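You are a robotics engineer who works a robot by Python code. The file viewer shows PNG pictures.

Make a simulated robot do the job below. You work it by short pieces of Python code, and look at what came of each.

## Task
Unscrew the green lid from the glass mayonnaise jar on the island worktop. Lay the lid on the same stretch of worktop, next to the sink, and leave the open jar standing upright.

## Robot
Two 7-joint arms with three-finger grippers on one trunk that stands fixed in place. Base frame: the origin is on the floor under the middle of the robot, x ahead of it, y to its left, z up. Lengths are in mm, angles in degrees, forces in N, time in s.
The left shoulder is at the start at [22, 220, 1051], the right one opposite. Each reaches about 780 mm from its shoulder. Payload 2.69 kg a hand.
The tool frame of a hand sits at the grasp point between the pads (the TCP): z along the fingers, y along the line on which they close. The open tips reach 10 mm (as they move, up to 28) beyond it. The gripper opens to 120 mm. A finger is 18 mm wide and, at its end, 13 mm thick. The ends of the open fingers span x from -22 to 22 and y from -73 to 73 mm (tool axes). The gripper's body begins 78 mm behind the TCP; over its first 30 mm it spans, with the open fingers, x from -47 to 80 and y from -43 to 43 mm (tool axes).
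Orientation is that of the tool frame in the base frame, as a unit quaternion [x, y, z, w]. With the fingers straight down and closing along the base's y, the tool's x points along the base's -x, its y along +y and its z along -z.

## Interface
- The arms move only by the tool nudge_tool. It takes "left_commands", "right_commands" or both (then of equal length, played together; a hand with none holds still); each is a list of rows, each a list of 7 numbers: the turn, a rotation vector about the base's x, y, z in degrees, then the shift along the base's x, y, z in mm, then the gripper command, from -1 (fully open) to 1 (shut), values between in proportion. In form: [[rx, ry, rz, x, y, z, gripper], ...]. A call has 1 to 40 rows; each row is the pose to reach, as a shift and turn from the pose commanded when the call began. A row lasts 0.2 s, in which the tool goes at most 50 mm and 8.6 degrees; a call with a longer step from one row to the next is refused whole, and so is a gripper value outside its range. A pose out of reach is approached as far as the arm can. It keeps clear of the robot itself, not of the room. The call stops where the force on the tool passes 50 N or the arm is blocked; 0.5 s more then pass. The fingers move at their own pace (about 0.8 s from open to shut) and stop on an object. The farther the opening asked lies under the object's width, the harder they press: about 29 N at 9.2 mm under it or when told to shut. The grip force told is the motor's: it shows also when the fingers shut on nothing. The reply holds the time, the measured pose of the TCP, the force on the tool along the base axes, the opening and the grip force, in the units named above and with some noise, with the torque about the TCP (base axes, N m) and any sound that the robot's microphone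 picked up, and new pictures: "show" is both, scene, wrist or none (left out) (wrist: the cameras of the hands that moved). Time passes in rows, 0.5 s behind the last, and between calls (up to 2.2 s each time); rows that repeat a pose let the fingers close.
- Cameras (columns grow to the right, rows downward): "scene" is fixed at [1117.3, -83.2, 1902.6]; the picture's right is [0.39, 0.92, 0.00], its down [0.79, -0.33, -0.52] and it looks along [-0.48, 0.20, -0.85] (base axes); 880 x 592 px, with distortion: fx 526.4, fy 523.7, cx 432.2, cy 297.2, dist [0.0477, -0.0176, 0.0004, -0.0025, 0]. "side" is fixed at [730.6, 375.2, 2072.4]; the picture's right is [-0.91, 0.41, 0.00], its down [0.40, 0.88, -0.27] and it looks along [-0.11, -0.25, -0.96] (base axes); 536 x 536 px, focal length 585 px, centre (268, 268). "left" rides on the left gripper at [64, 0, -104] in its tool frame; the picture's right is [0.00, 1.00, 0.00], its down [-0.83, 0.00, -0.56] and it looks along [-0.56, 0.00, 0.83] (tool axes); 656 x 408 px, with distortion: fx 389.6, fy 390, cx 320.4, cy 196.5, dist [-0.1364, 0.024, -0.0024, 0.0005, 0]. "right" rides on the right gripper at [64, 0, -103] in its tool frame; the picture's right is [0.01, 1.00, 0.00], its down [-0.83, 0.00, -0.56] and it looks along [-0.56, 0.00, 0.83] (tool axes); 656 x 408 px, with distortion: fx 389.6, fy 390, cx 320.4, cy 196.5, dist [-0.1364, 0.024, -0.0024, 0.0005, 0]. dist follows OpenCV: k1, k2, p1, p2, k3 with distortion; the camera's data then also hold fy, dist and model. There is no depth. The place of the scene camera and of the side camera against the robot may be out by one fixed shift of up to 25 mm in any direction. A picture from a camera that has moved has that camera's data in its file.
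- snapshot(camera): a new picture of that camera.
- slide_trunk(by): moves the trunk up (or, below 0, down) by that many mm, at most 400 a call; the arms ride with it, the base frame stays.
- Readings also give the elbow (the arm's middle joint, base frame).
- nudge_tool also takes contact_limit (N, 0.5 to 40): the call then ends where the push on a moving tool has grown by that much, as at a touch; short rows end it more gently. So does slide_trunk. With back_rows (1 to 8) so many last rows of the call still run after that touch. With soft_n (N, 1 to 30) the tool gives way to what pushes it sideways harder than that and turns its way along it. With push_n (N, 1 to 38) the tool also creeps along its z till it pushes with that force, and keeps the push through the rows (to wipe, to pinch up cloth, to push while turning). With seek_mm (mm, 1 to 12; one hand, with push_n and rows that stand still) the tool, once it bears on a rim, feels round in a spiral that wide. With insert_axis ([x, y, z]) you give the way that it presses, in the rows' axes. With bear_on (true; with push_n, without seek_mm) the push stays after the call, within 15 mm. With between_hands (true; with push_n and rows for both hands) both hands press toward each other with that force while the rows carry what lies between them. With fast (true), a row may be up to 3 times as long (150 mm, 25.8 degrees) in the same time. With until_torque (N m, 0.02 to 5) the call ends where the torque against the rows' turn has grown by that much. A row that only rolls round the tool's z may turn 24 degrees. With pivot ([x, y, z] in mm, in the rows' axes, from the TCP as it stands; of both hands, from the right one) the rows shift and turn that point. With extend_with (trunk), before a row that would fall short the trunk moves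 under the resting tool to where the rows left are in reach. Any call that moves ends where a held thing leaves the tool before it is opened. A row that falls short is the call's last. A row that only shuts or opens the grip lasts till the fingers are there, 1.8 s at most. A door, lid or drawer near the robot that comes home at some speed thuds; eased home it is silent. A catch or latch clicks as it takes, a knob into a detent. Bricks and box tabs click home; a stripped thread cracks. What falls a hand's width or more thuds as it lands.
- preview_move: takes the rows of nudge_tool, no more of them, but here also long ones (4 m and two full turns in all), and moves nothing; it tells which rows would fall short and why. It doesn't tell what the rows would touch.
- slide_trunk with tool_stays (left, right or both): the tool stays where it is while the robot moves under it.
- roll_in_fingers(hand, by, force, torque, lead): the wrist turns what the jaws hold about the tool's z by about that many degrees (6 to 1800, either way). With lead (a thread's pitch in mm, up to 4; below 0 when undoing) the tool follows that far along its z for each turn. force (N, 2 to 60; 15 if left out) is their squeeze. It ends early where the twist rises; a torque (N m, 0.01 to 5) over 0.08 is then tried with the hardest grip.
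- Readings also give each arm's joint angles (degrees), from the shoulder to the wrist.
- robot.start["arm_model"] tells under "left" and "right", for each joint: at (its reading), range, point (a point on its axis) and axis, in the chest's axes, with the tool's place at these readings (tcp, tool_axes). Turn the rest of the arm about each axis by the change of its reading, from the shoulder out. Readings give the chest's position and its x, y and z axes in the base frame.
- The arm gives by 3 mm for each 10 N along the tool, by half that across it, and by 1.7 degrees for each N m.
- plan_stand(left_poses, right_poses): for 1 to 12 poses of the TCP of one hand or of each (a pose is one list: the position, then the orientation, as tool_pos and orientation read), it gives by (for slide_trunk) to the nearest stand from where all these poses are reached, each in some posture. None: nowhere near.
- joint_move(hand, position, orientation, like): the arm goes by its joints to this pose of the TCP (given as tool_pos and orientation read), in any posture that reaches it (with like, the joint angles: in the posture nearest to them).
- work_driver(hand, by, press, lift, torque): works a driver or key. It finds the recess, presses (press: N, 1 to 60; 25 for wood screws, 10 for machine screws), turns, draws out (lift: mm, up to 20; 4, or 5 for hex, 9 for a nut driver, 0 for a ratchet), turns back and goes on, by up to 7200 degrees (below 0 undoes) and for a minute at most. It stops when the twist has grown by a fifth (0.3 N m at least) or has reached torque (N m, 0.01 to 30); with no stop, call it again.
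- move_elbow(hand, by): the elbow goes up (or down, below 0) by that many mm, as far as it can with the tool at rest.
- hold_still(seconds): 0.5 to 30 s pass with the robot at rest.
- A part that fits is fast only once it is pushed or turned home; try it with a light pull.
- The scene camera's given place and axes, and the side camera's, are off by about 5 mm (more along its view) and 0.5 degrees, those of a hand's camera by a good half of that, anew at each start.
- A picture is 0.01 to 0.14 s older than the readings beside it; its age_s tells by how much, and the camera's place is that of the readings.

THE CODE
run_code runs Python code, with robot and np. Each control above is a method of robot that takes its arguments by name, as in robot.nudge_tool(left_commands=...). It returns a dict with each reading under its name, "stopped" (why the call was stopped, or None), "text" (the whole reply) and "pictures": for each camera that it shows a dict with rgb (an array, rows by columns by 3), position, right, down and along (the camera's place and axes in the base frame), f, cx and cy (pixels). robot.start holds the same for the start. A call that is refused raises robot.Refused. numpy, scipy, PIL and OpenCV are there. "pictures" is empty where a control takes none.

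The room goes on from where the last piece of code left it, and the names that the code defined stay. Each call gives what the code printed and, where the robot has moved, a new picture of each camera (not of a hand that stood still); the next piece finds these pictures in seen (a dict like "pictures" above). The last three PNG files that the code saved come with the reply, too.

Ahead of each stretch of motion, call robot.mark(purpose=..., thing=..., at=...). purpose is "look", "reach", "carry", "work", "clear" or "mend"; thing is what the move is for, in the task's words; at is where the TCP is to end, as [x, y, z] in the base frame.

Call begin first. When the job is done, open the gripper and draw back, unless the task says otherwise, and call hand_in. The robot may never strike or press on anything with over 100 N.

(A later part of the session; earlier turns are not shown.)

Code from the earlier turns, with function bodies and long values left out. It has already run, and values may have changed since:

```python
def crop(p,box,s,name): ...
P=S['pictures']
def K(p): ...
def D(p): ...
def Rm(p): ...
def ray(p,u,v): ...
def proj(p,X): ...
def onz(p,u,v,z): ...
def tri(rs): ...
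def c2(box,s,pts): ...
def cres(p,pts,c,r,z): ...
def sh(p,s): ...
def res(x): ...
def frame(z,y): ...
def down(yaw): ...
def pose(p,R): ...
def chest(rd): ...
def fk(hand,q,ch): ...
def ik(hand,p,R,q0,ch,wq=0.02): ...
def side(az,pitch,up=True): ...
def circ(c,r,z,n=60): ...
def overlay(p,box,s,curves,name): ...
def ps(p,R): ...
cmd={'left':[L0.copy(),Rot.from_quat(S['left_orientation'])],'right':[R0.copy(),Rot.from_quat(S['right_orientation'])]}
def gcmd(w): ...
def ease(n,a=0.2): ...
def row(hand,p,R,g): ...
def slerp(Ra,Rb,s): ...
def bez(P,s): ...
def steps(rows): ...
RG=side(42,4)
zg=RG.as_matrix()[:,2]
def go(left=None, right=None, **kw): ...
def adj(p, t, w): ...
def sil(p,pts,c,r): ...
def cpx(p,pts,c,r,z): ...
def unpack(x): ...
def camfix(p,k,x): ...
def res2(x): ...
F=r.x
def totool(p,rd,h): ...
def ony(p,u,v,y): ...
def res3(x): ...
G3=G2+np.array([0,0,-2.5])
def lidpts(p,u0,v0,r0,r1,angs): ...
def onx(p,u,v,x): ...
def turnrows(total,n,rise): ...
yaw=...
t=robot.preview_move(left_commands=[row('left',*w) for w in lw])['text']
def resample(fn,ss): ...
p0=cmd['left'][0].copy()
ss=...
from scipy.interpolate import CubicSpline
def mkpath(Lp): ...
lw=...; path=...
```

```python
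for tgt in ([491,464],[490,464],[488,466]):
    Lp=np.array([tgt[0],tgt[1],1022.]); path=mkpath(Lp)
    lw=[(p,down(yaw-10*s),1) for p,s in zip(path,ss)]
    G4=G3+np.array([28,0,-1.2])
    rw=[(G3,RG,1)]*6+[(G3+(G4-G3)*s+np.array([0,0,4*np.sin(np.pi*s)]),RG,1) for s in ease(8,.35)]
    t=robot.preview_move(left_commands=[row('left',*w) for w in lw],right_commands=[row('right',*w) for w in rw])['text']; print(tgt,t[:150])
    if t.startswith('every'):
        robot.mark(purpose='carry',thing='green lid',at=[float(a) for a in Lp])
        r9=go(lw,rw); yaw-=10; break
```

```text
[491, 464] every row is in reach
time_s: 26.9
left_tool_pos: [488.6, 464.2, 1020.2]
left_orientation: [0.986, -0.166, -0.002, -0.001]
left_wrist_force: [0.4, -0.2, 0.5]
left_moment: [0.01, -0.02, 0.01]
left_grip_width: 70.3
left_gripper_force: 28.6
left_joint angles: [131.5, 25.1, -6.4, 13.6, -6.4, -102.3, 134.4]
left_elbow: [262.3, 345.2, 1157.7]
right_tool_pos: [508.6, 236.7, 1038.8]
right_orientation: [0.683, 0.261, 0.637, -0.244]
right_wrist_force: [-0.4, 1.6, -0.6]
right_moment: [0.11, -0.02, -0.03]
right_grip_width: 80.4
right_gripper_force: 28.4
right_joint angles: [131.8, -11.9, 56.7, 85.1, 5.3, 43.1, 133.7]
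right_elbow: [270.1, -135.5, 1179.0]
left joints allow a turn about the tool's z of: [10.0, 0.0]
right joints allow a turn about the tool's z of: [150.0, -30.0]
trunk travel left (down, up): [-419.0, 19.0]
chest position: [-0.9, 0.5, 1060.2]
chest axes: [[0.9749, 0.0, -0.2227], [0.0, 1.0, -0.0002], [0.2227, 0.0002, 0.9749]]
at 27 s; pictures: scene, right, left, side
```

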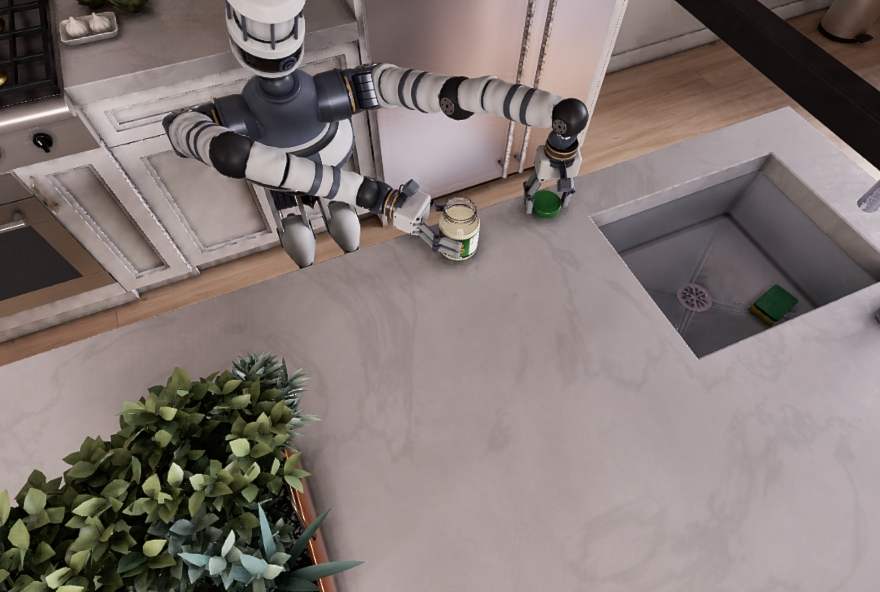

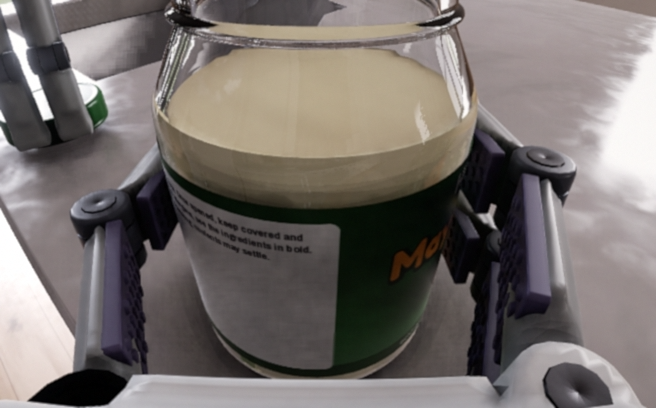

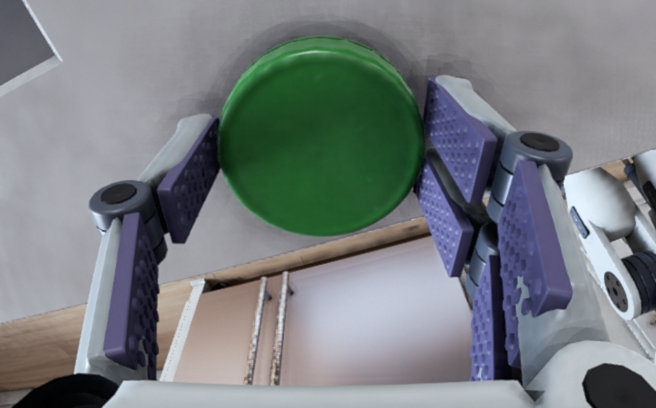

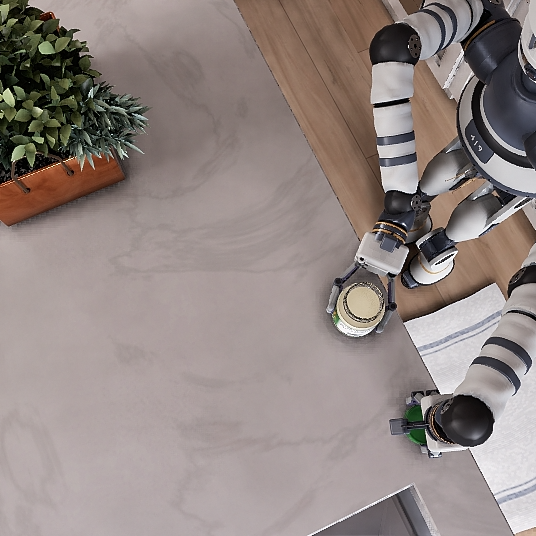

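```python
p0=cmd['left'][0].copy()
lw=[(p0+[0,0,-h],down(yaw),1) for h in (2,4,5.5,7,8.5,10,11.5,13)]
t=robot.preview_move(left_commands=[row('left',*w) for w in lw])['text']; print(t)
if t.startswith('every'):
    robot.mark(purpose='carry',thing='green lid',at=[float(a) for a in p0+[0,0,-7]])
    r10=go(lw,contact_limit=4)
    crop(robot.snapshot(camera='right')['pictures']['right'],(0,40,160,200),5,'a.png')
```

```text
every row is in reach
time_s: 28.9
left_tool_pos: [490.2, 463.4, 1012.8]
left_orientation: [0.986, -0.167, -0.002, -0.001]
left_wrist_force: [-0.3, -0.3, 0.9]
left_moment: [-0.05, -0.01, -0.04]
left_grip_width: 70.3
left_gripper_force: 28.8
left_joint angles: [135.0, 24.9, -7.1, 21.7, -7.0, -97.4, 135.0]
left_elbow: [255.3, 348.0, 1169.8]
right_tool_pos: [508.6, 236.7, 1038.8]
right_orientation: [0.683, 0.261, 0.637, -0.244]
right_wrist_force: [0.2, -0.6, -1.8]
right_moment: [0.07, 0.01, -0.04]
right_grip_width: 80.4
right_gripper_force: 28.9
right_joint angles: [131.9, -11.9, 56.8, 85.1, 5.3, 43.1, 133.6]
right_elbow: [270.1, -135.5, 1179.0]
left joints allow a turn about the tool's z of: [310.0, -40.0]
trunk travel left (down, up): [-418.0, 19.0]
chest position: [-0.8, -1.0, 1060.9]
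chest axes: [[0.9747, 0.0, -0.2237], [0.0, 1.0, 0.0], [0.2237, 0.0, 0.9747]]
stopped in row 7 (left hand): the force on the tool changed by as much as was asked; the commanded pose now lies on the row's line, as far along as the tool got
at 29 s; pictures: scene, left, side, a.png
```

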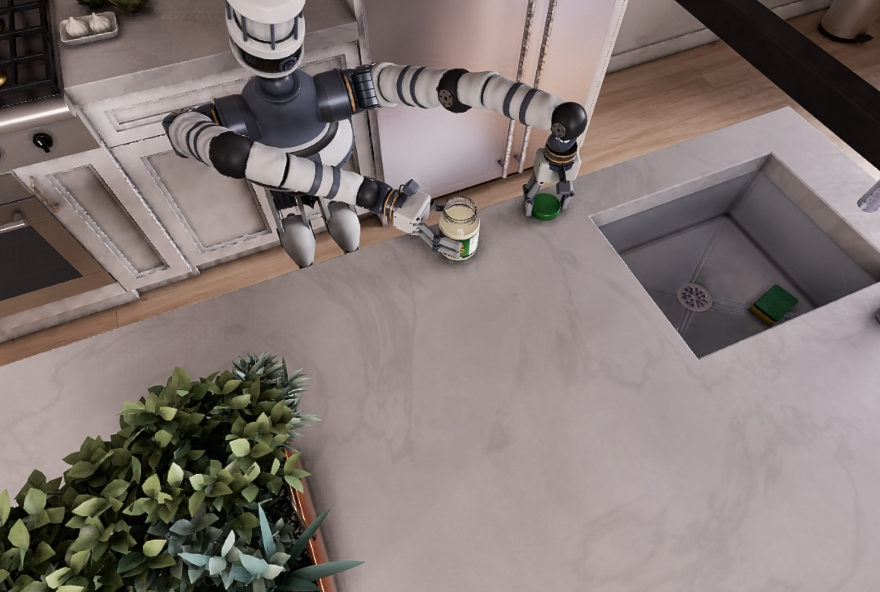

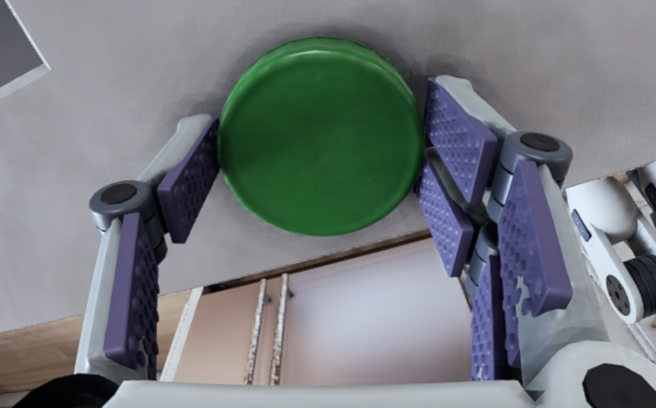

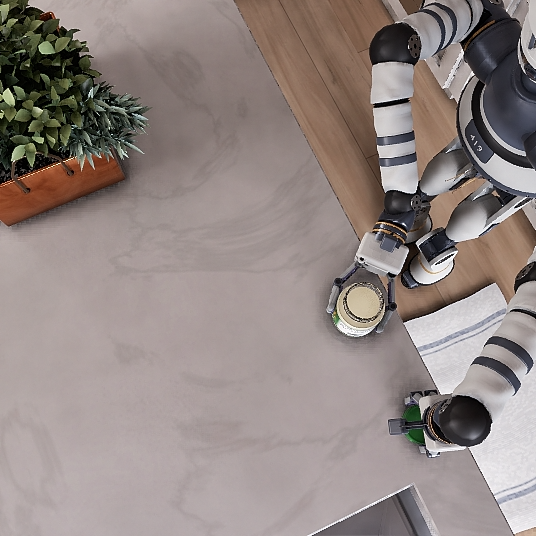

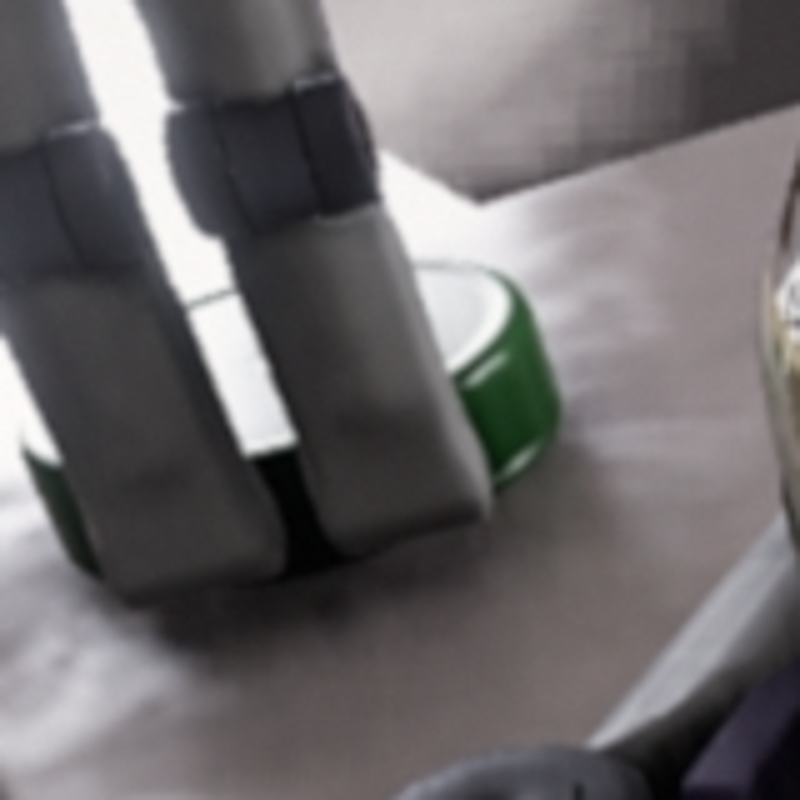

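```python
pl,Rl=cmd['left']; pr,Rr=cmd['right']; pl=pl.copy(); pr=pr.copy()
ss=ease(9,.35)
Le=np.array([400,415,1130.]); Re=pr-zg*140+[0,0,10]
lw=[(pl,Rl,-1)]*2+[(bez([pl,pl+[-18,-10,55],Le],s),Rl,-1) for s in ss]
rw=[(pr,Rr,-1)]*2+[(bez([pr,pr-zg*80,Re],s),Rr,-1) for s in ss]
t=robot.preview_move(left_commands=[row('left',*w) for w in lw],right_commands=[row('right',*w) for w in rw])['text']; print(t)
if t.startswith('every'):
    robot.mark(purpose='clear',thing='green lid and mayonnaise jar',at=[float(a) for a in Le])
    r11=go(lw,rw)
    crop(robot.snapshot(camera='scene')['pictures']['scene'],(400,150,660,300),4,'a.png')
```

```text
every row is in reach
time_s: 33.6
left_tool_pos: [399.1, 416.0, 1129.8]
left_orientation: [0.986, -0.166, -0.002, -0.002]
left_wrist_force: [0.0, 0.4, -0.6]
left_moment: [-0.01, 0.01, 0.0]
left_grip_width: 119.7
left_gripper_force: 0.1
left_joint angles: [167.5, 17.8, -13.7, 56.8, -10.3, -94.9, 139.9]
left_elbow: [152.4, 317.5, 1298.2]
right_tool_pos: [405.8, 145.8, 1058.1]
right_orientation: [0.683, 0.262, 0.637, -0.244]
right_wrist_force: [-0.4, -0.7, -0.4]
right_moment: [-0.01, -0.03, -0.03]
right_grip_width: 119.9
right_gripper_force: 0.0
right_joint angles: [142.3, 3.8, 59.1, 123.6, 6.5, 62.2, 134.7]
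right_elbow: [249.7, -215.9, 1241.4]
left joints allow a turn about the tool's z of: [330.0, -60.0]
right joints allow a turn about the tool's z of: [150.0, -340.0]
trunk travel left (down, up): [-418.0, 20.0]
chest position: [-4.9, -1.1, 1065.5]
chest axes: [[0.9788, 0.0, -0.2047], [0.0, 1.0, 0.0], [0.2047, 0.0, 0.9788]]
at 34 s; pictures: scene, right, left, side, a.png
```

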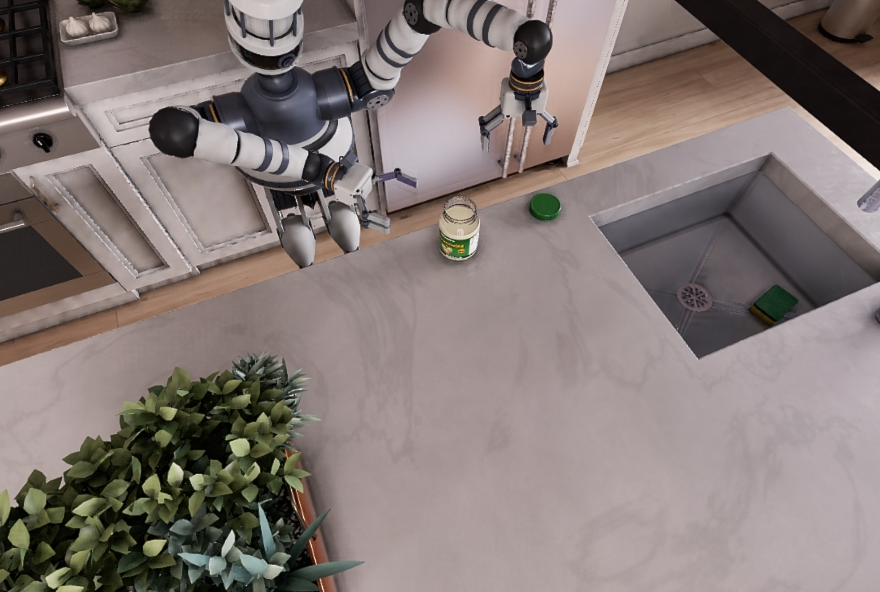

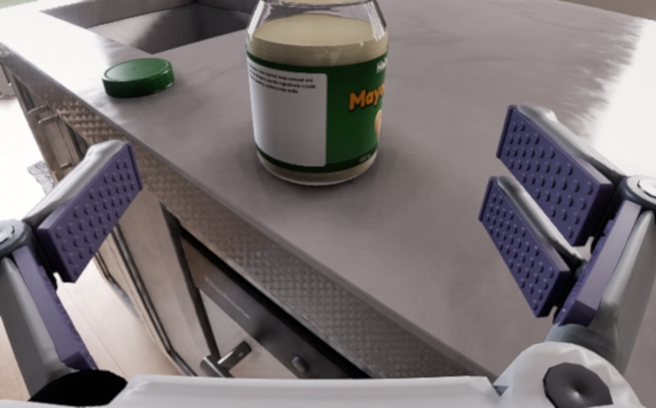

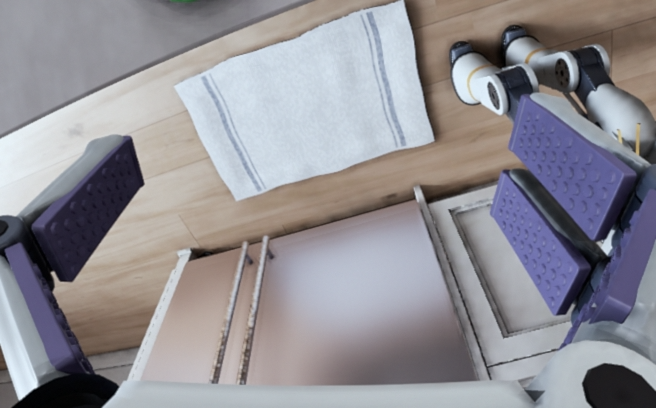

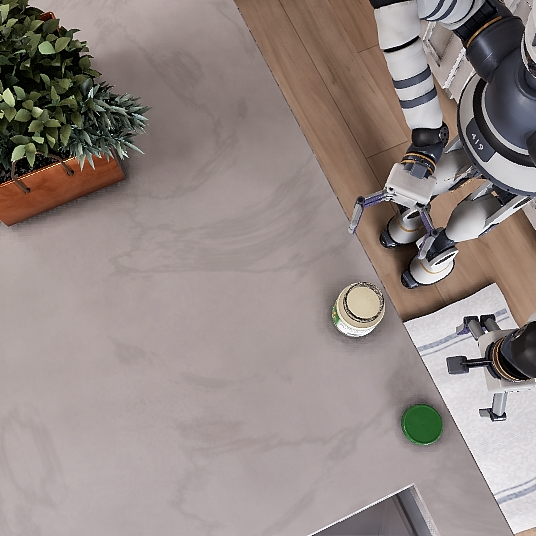

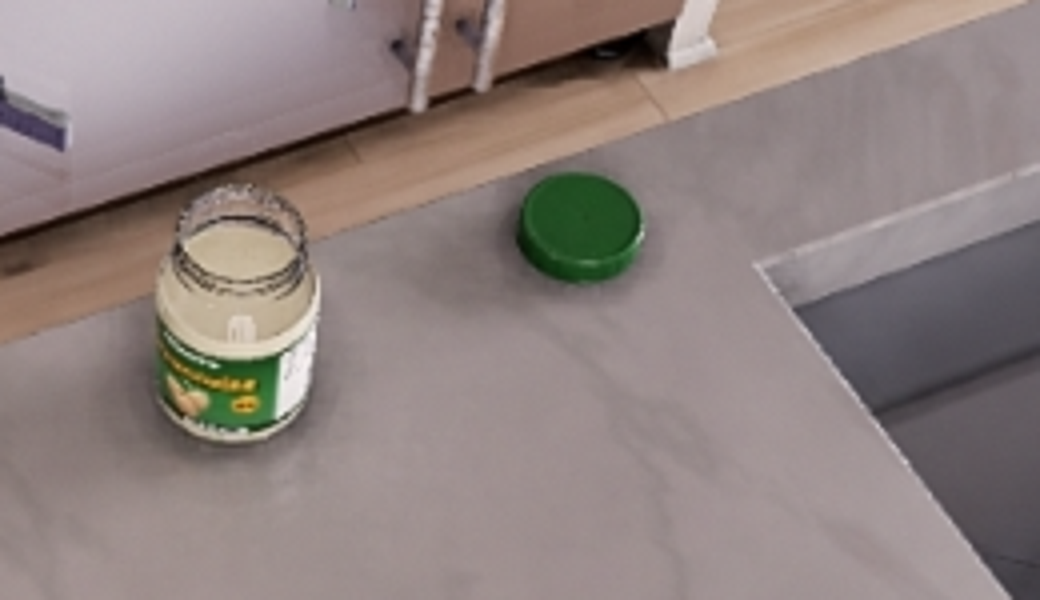

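Request:
hand_in()

```text
Handed in.
```

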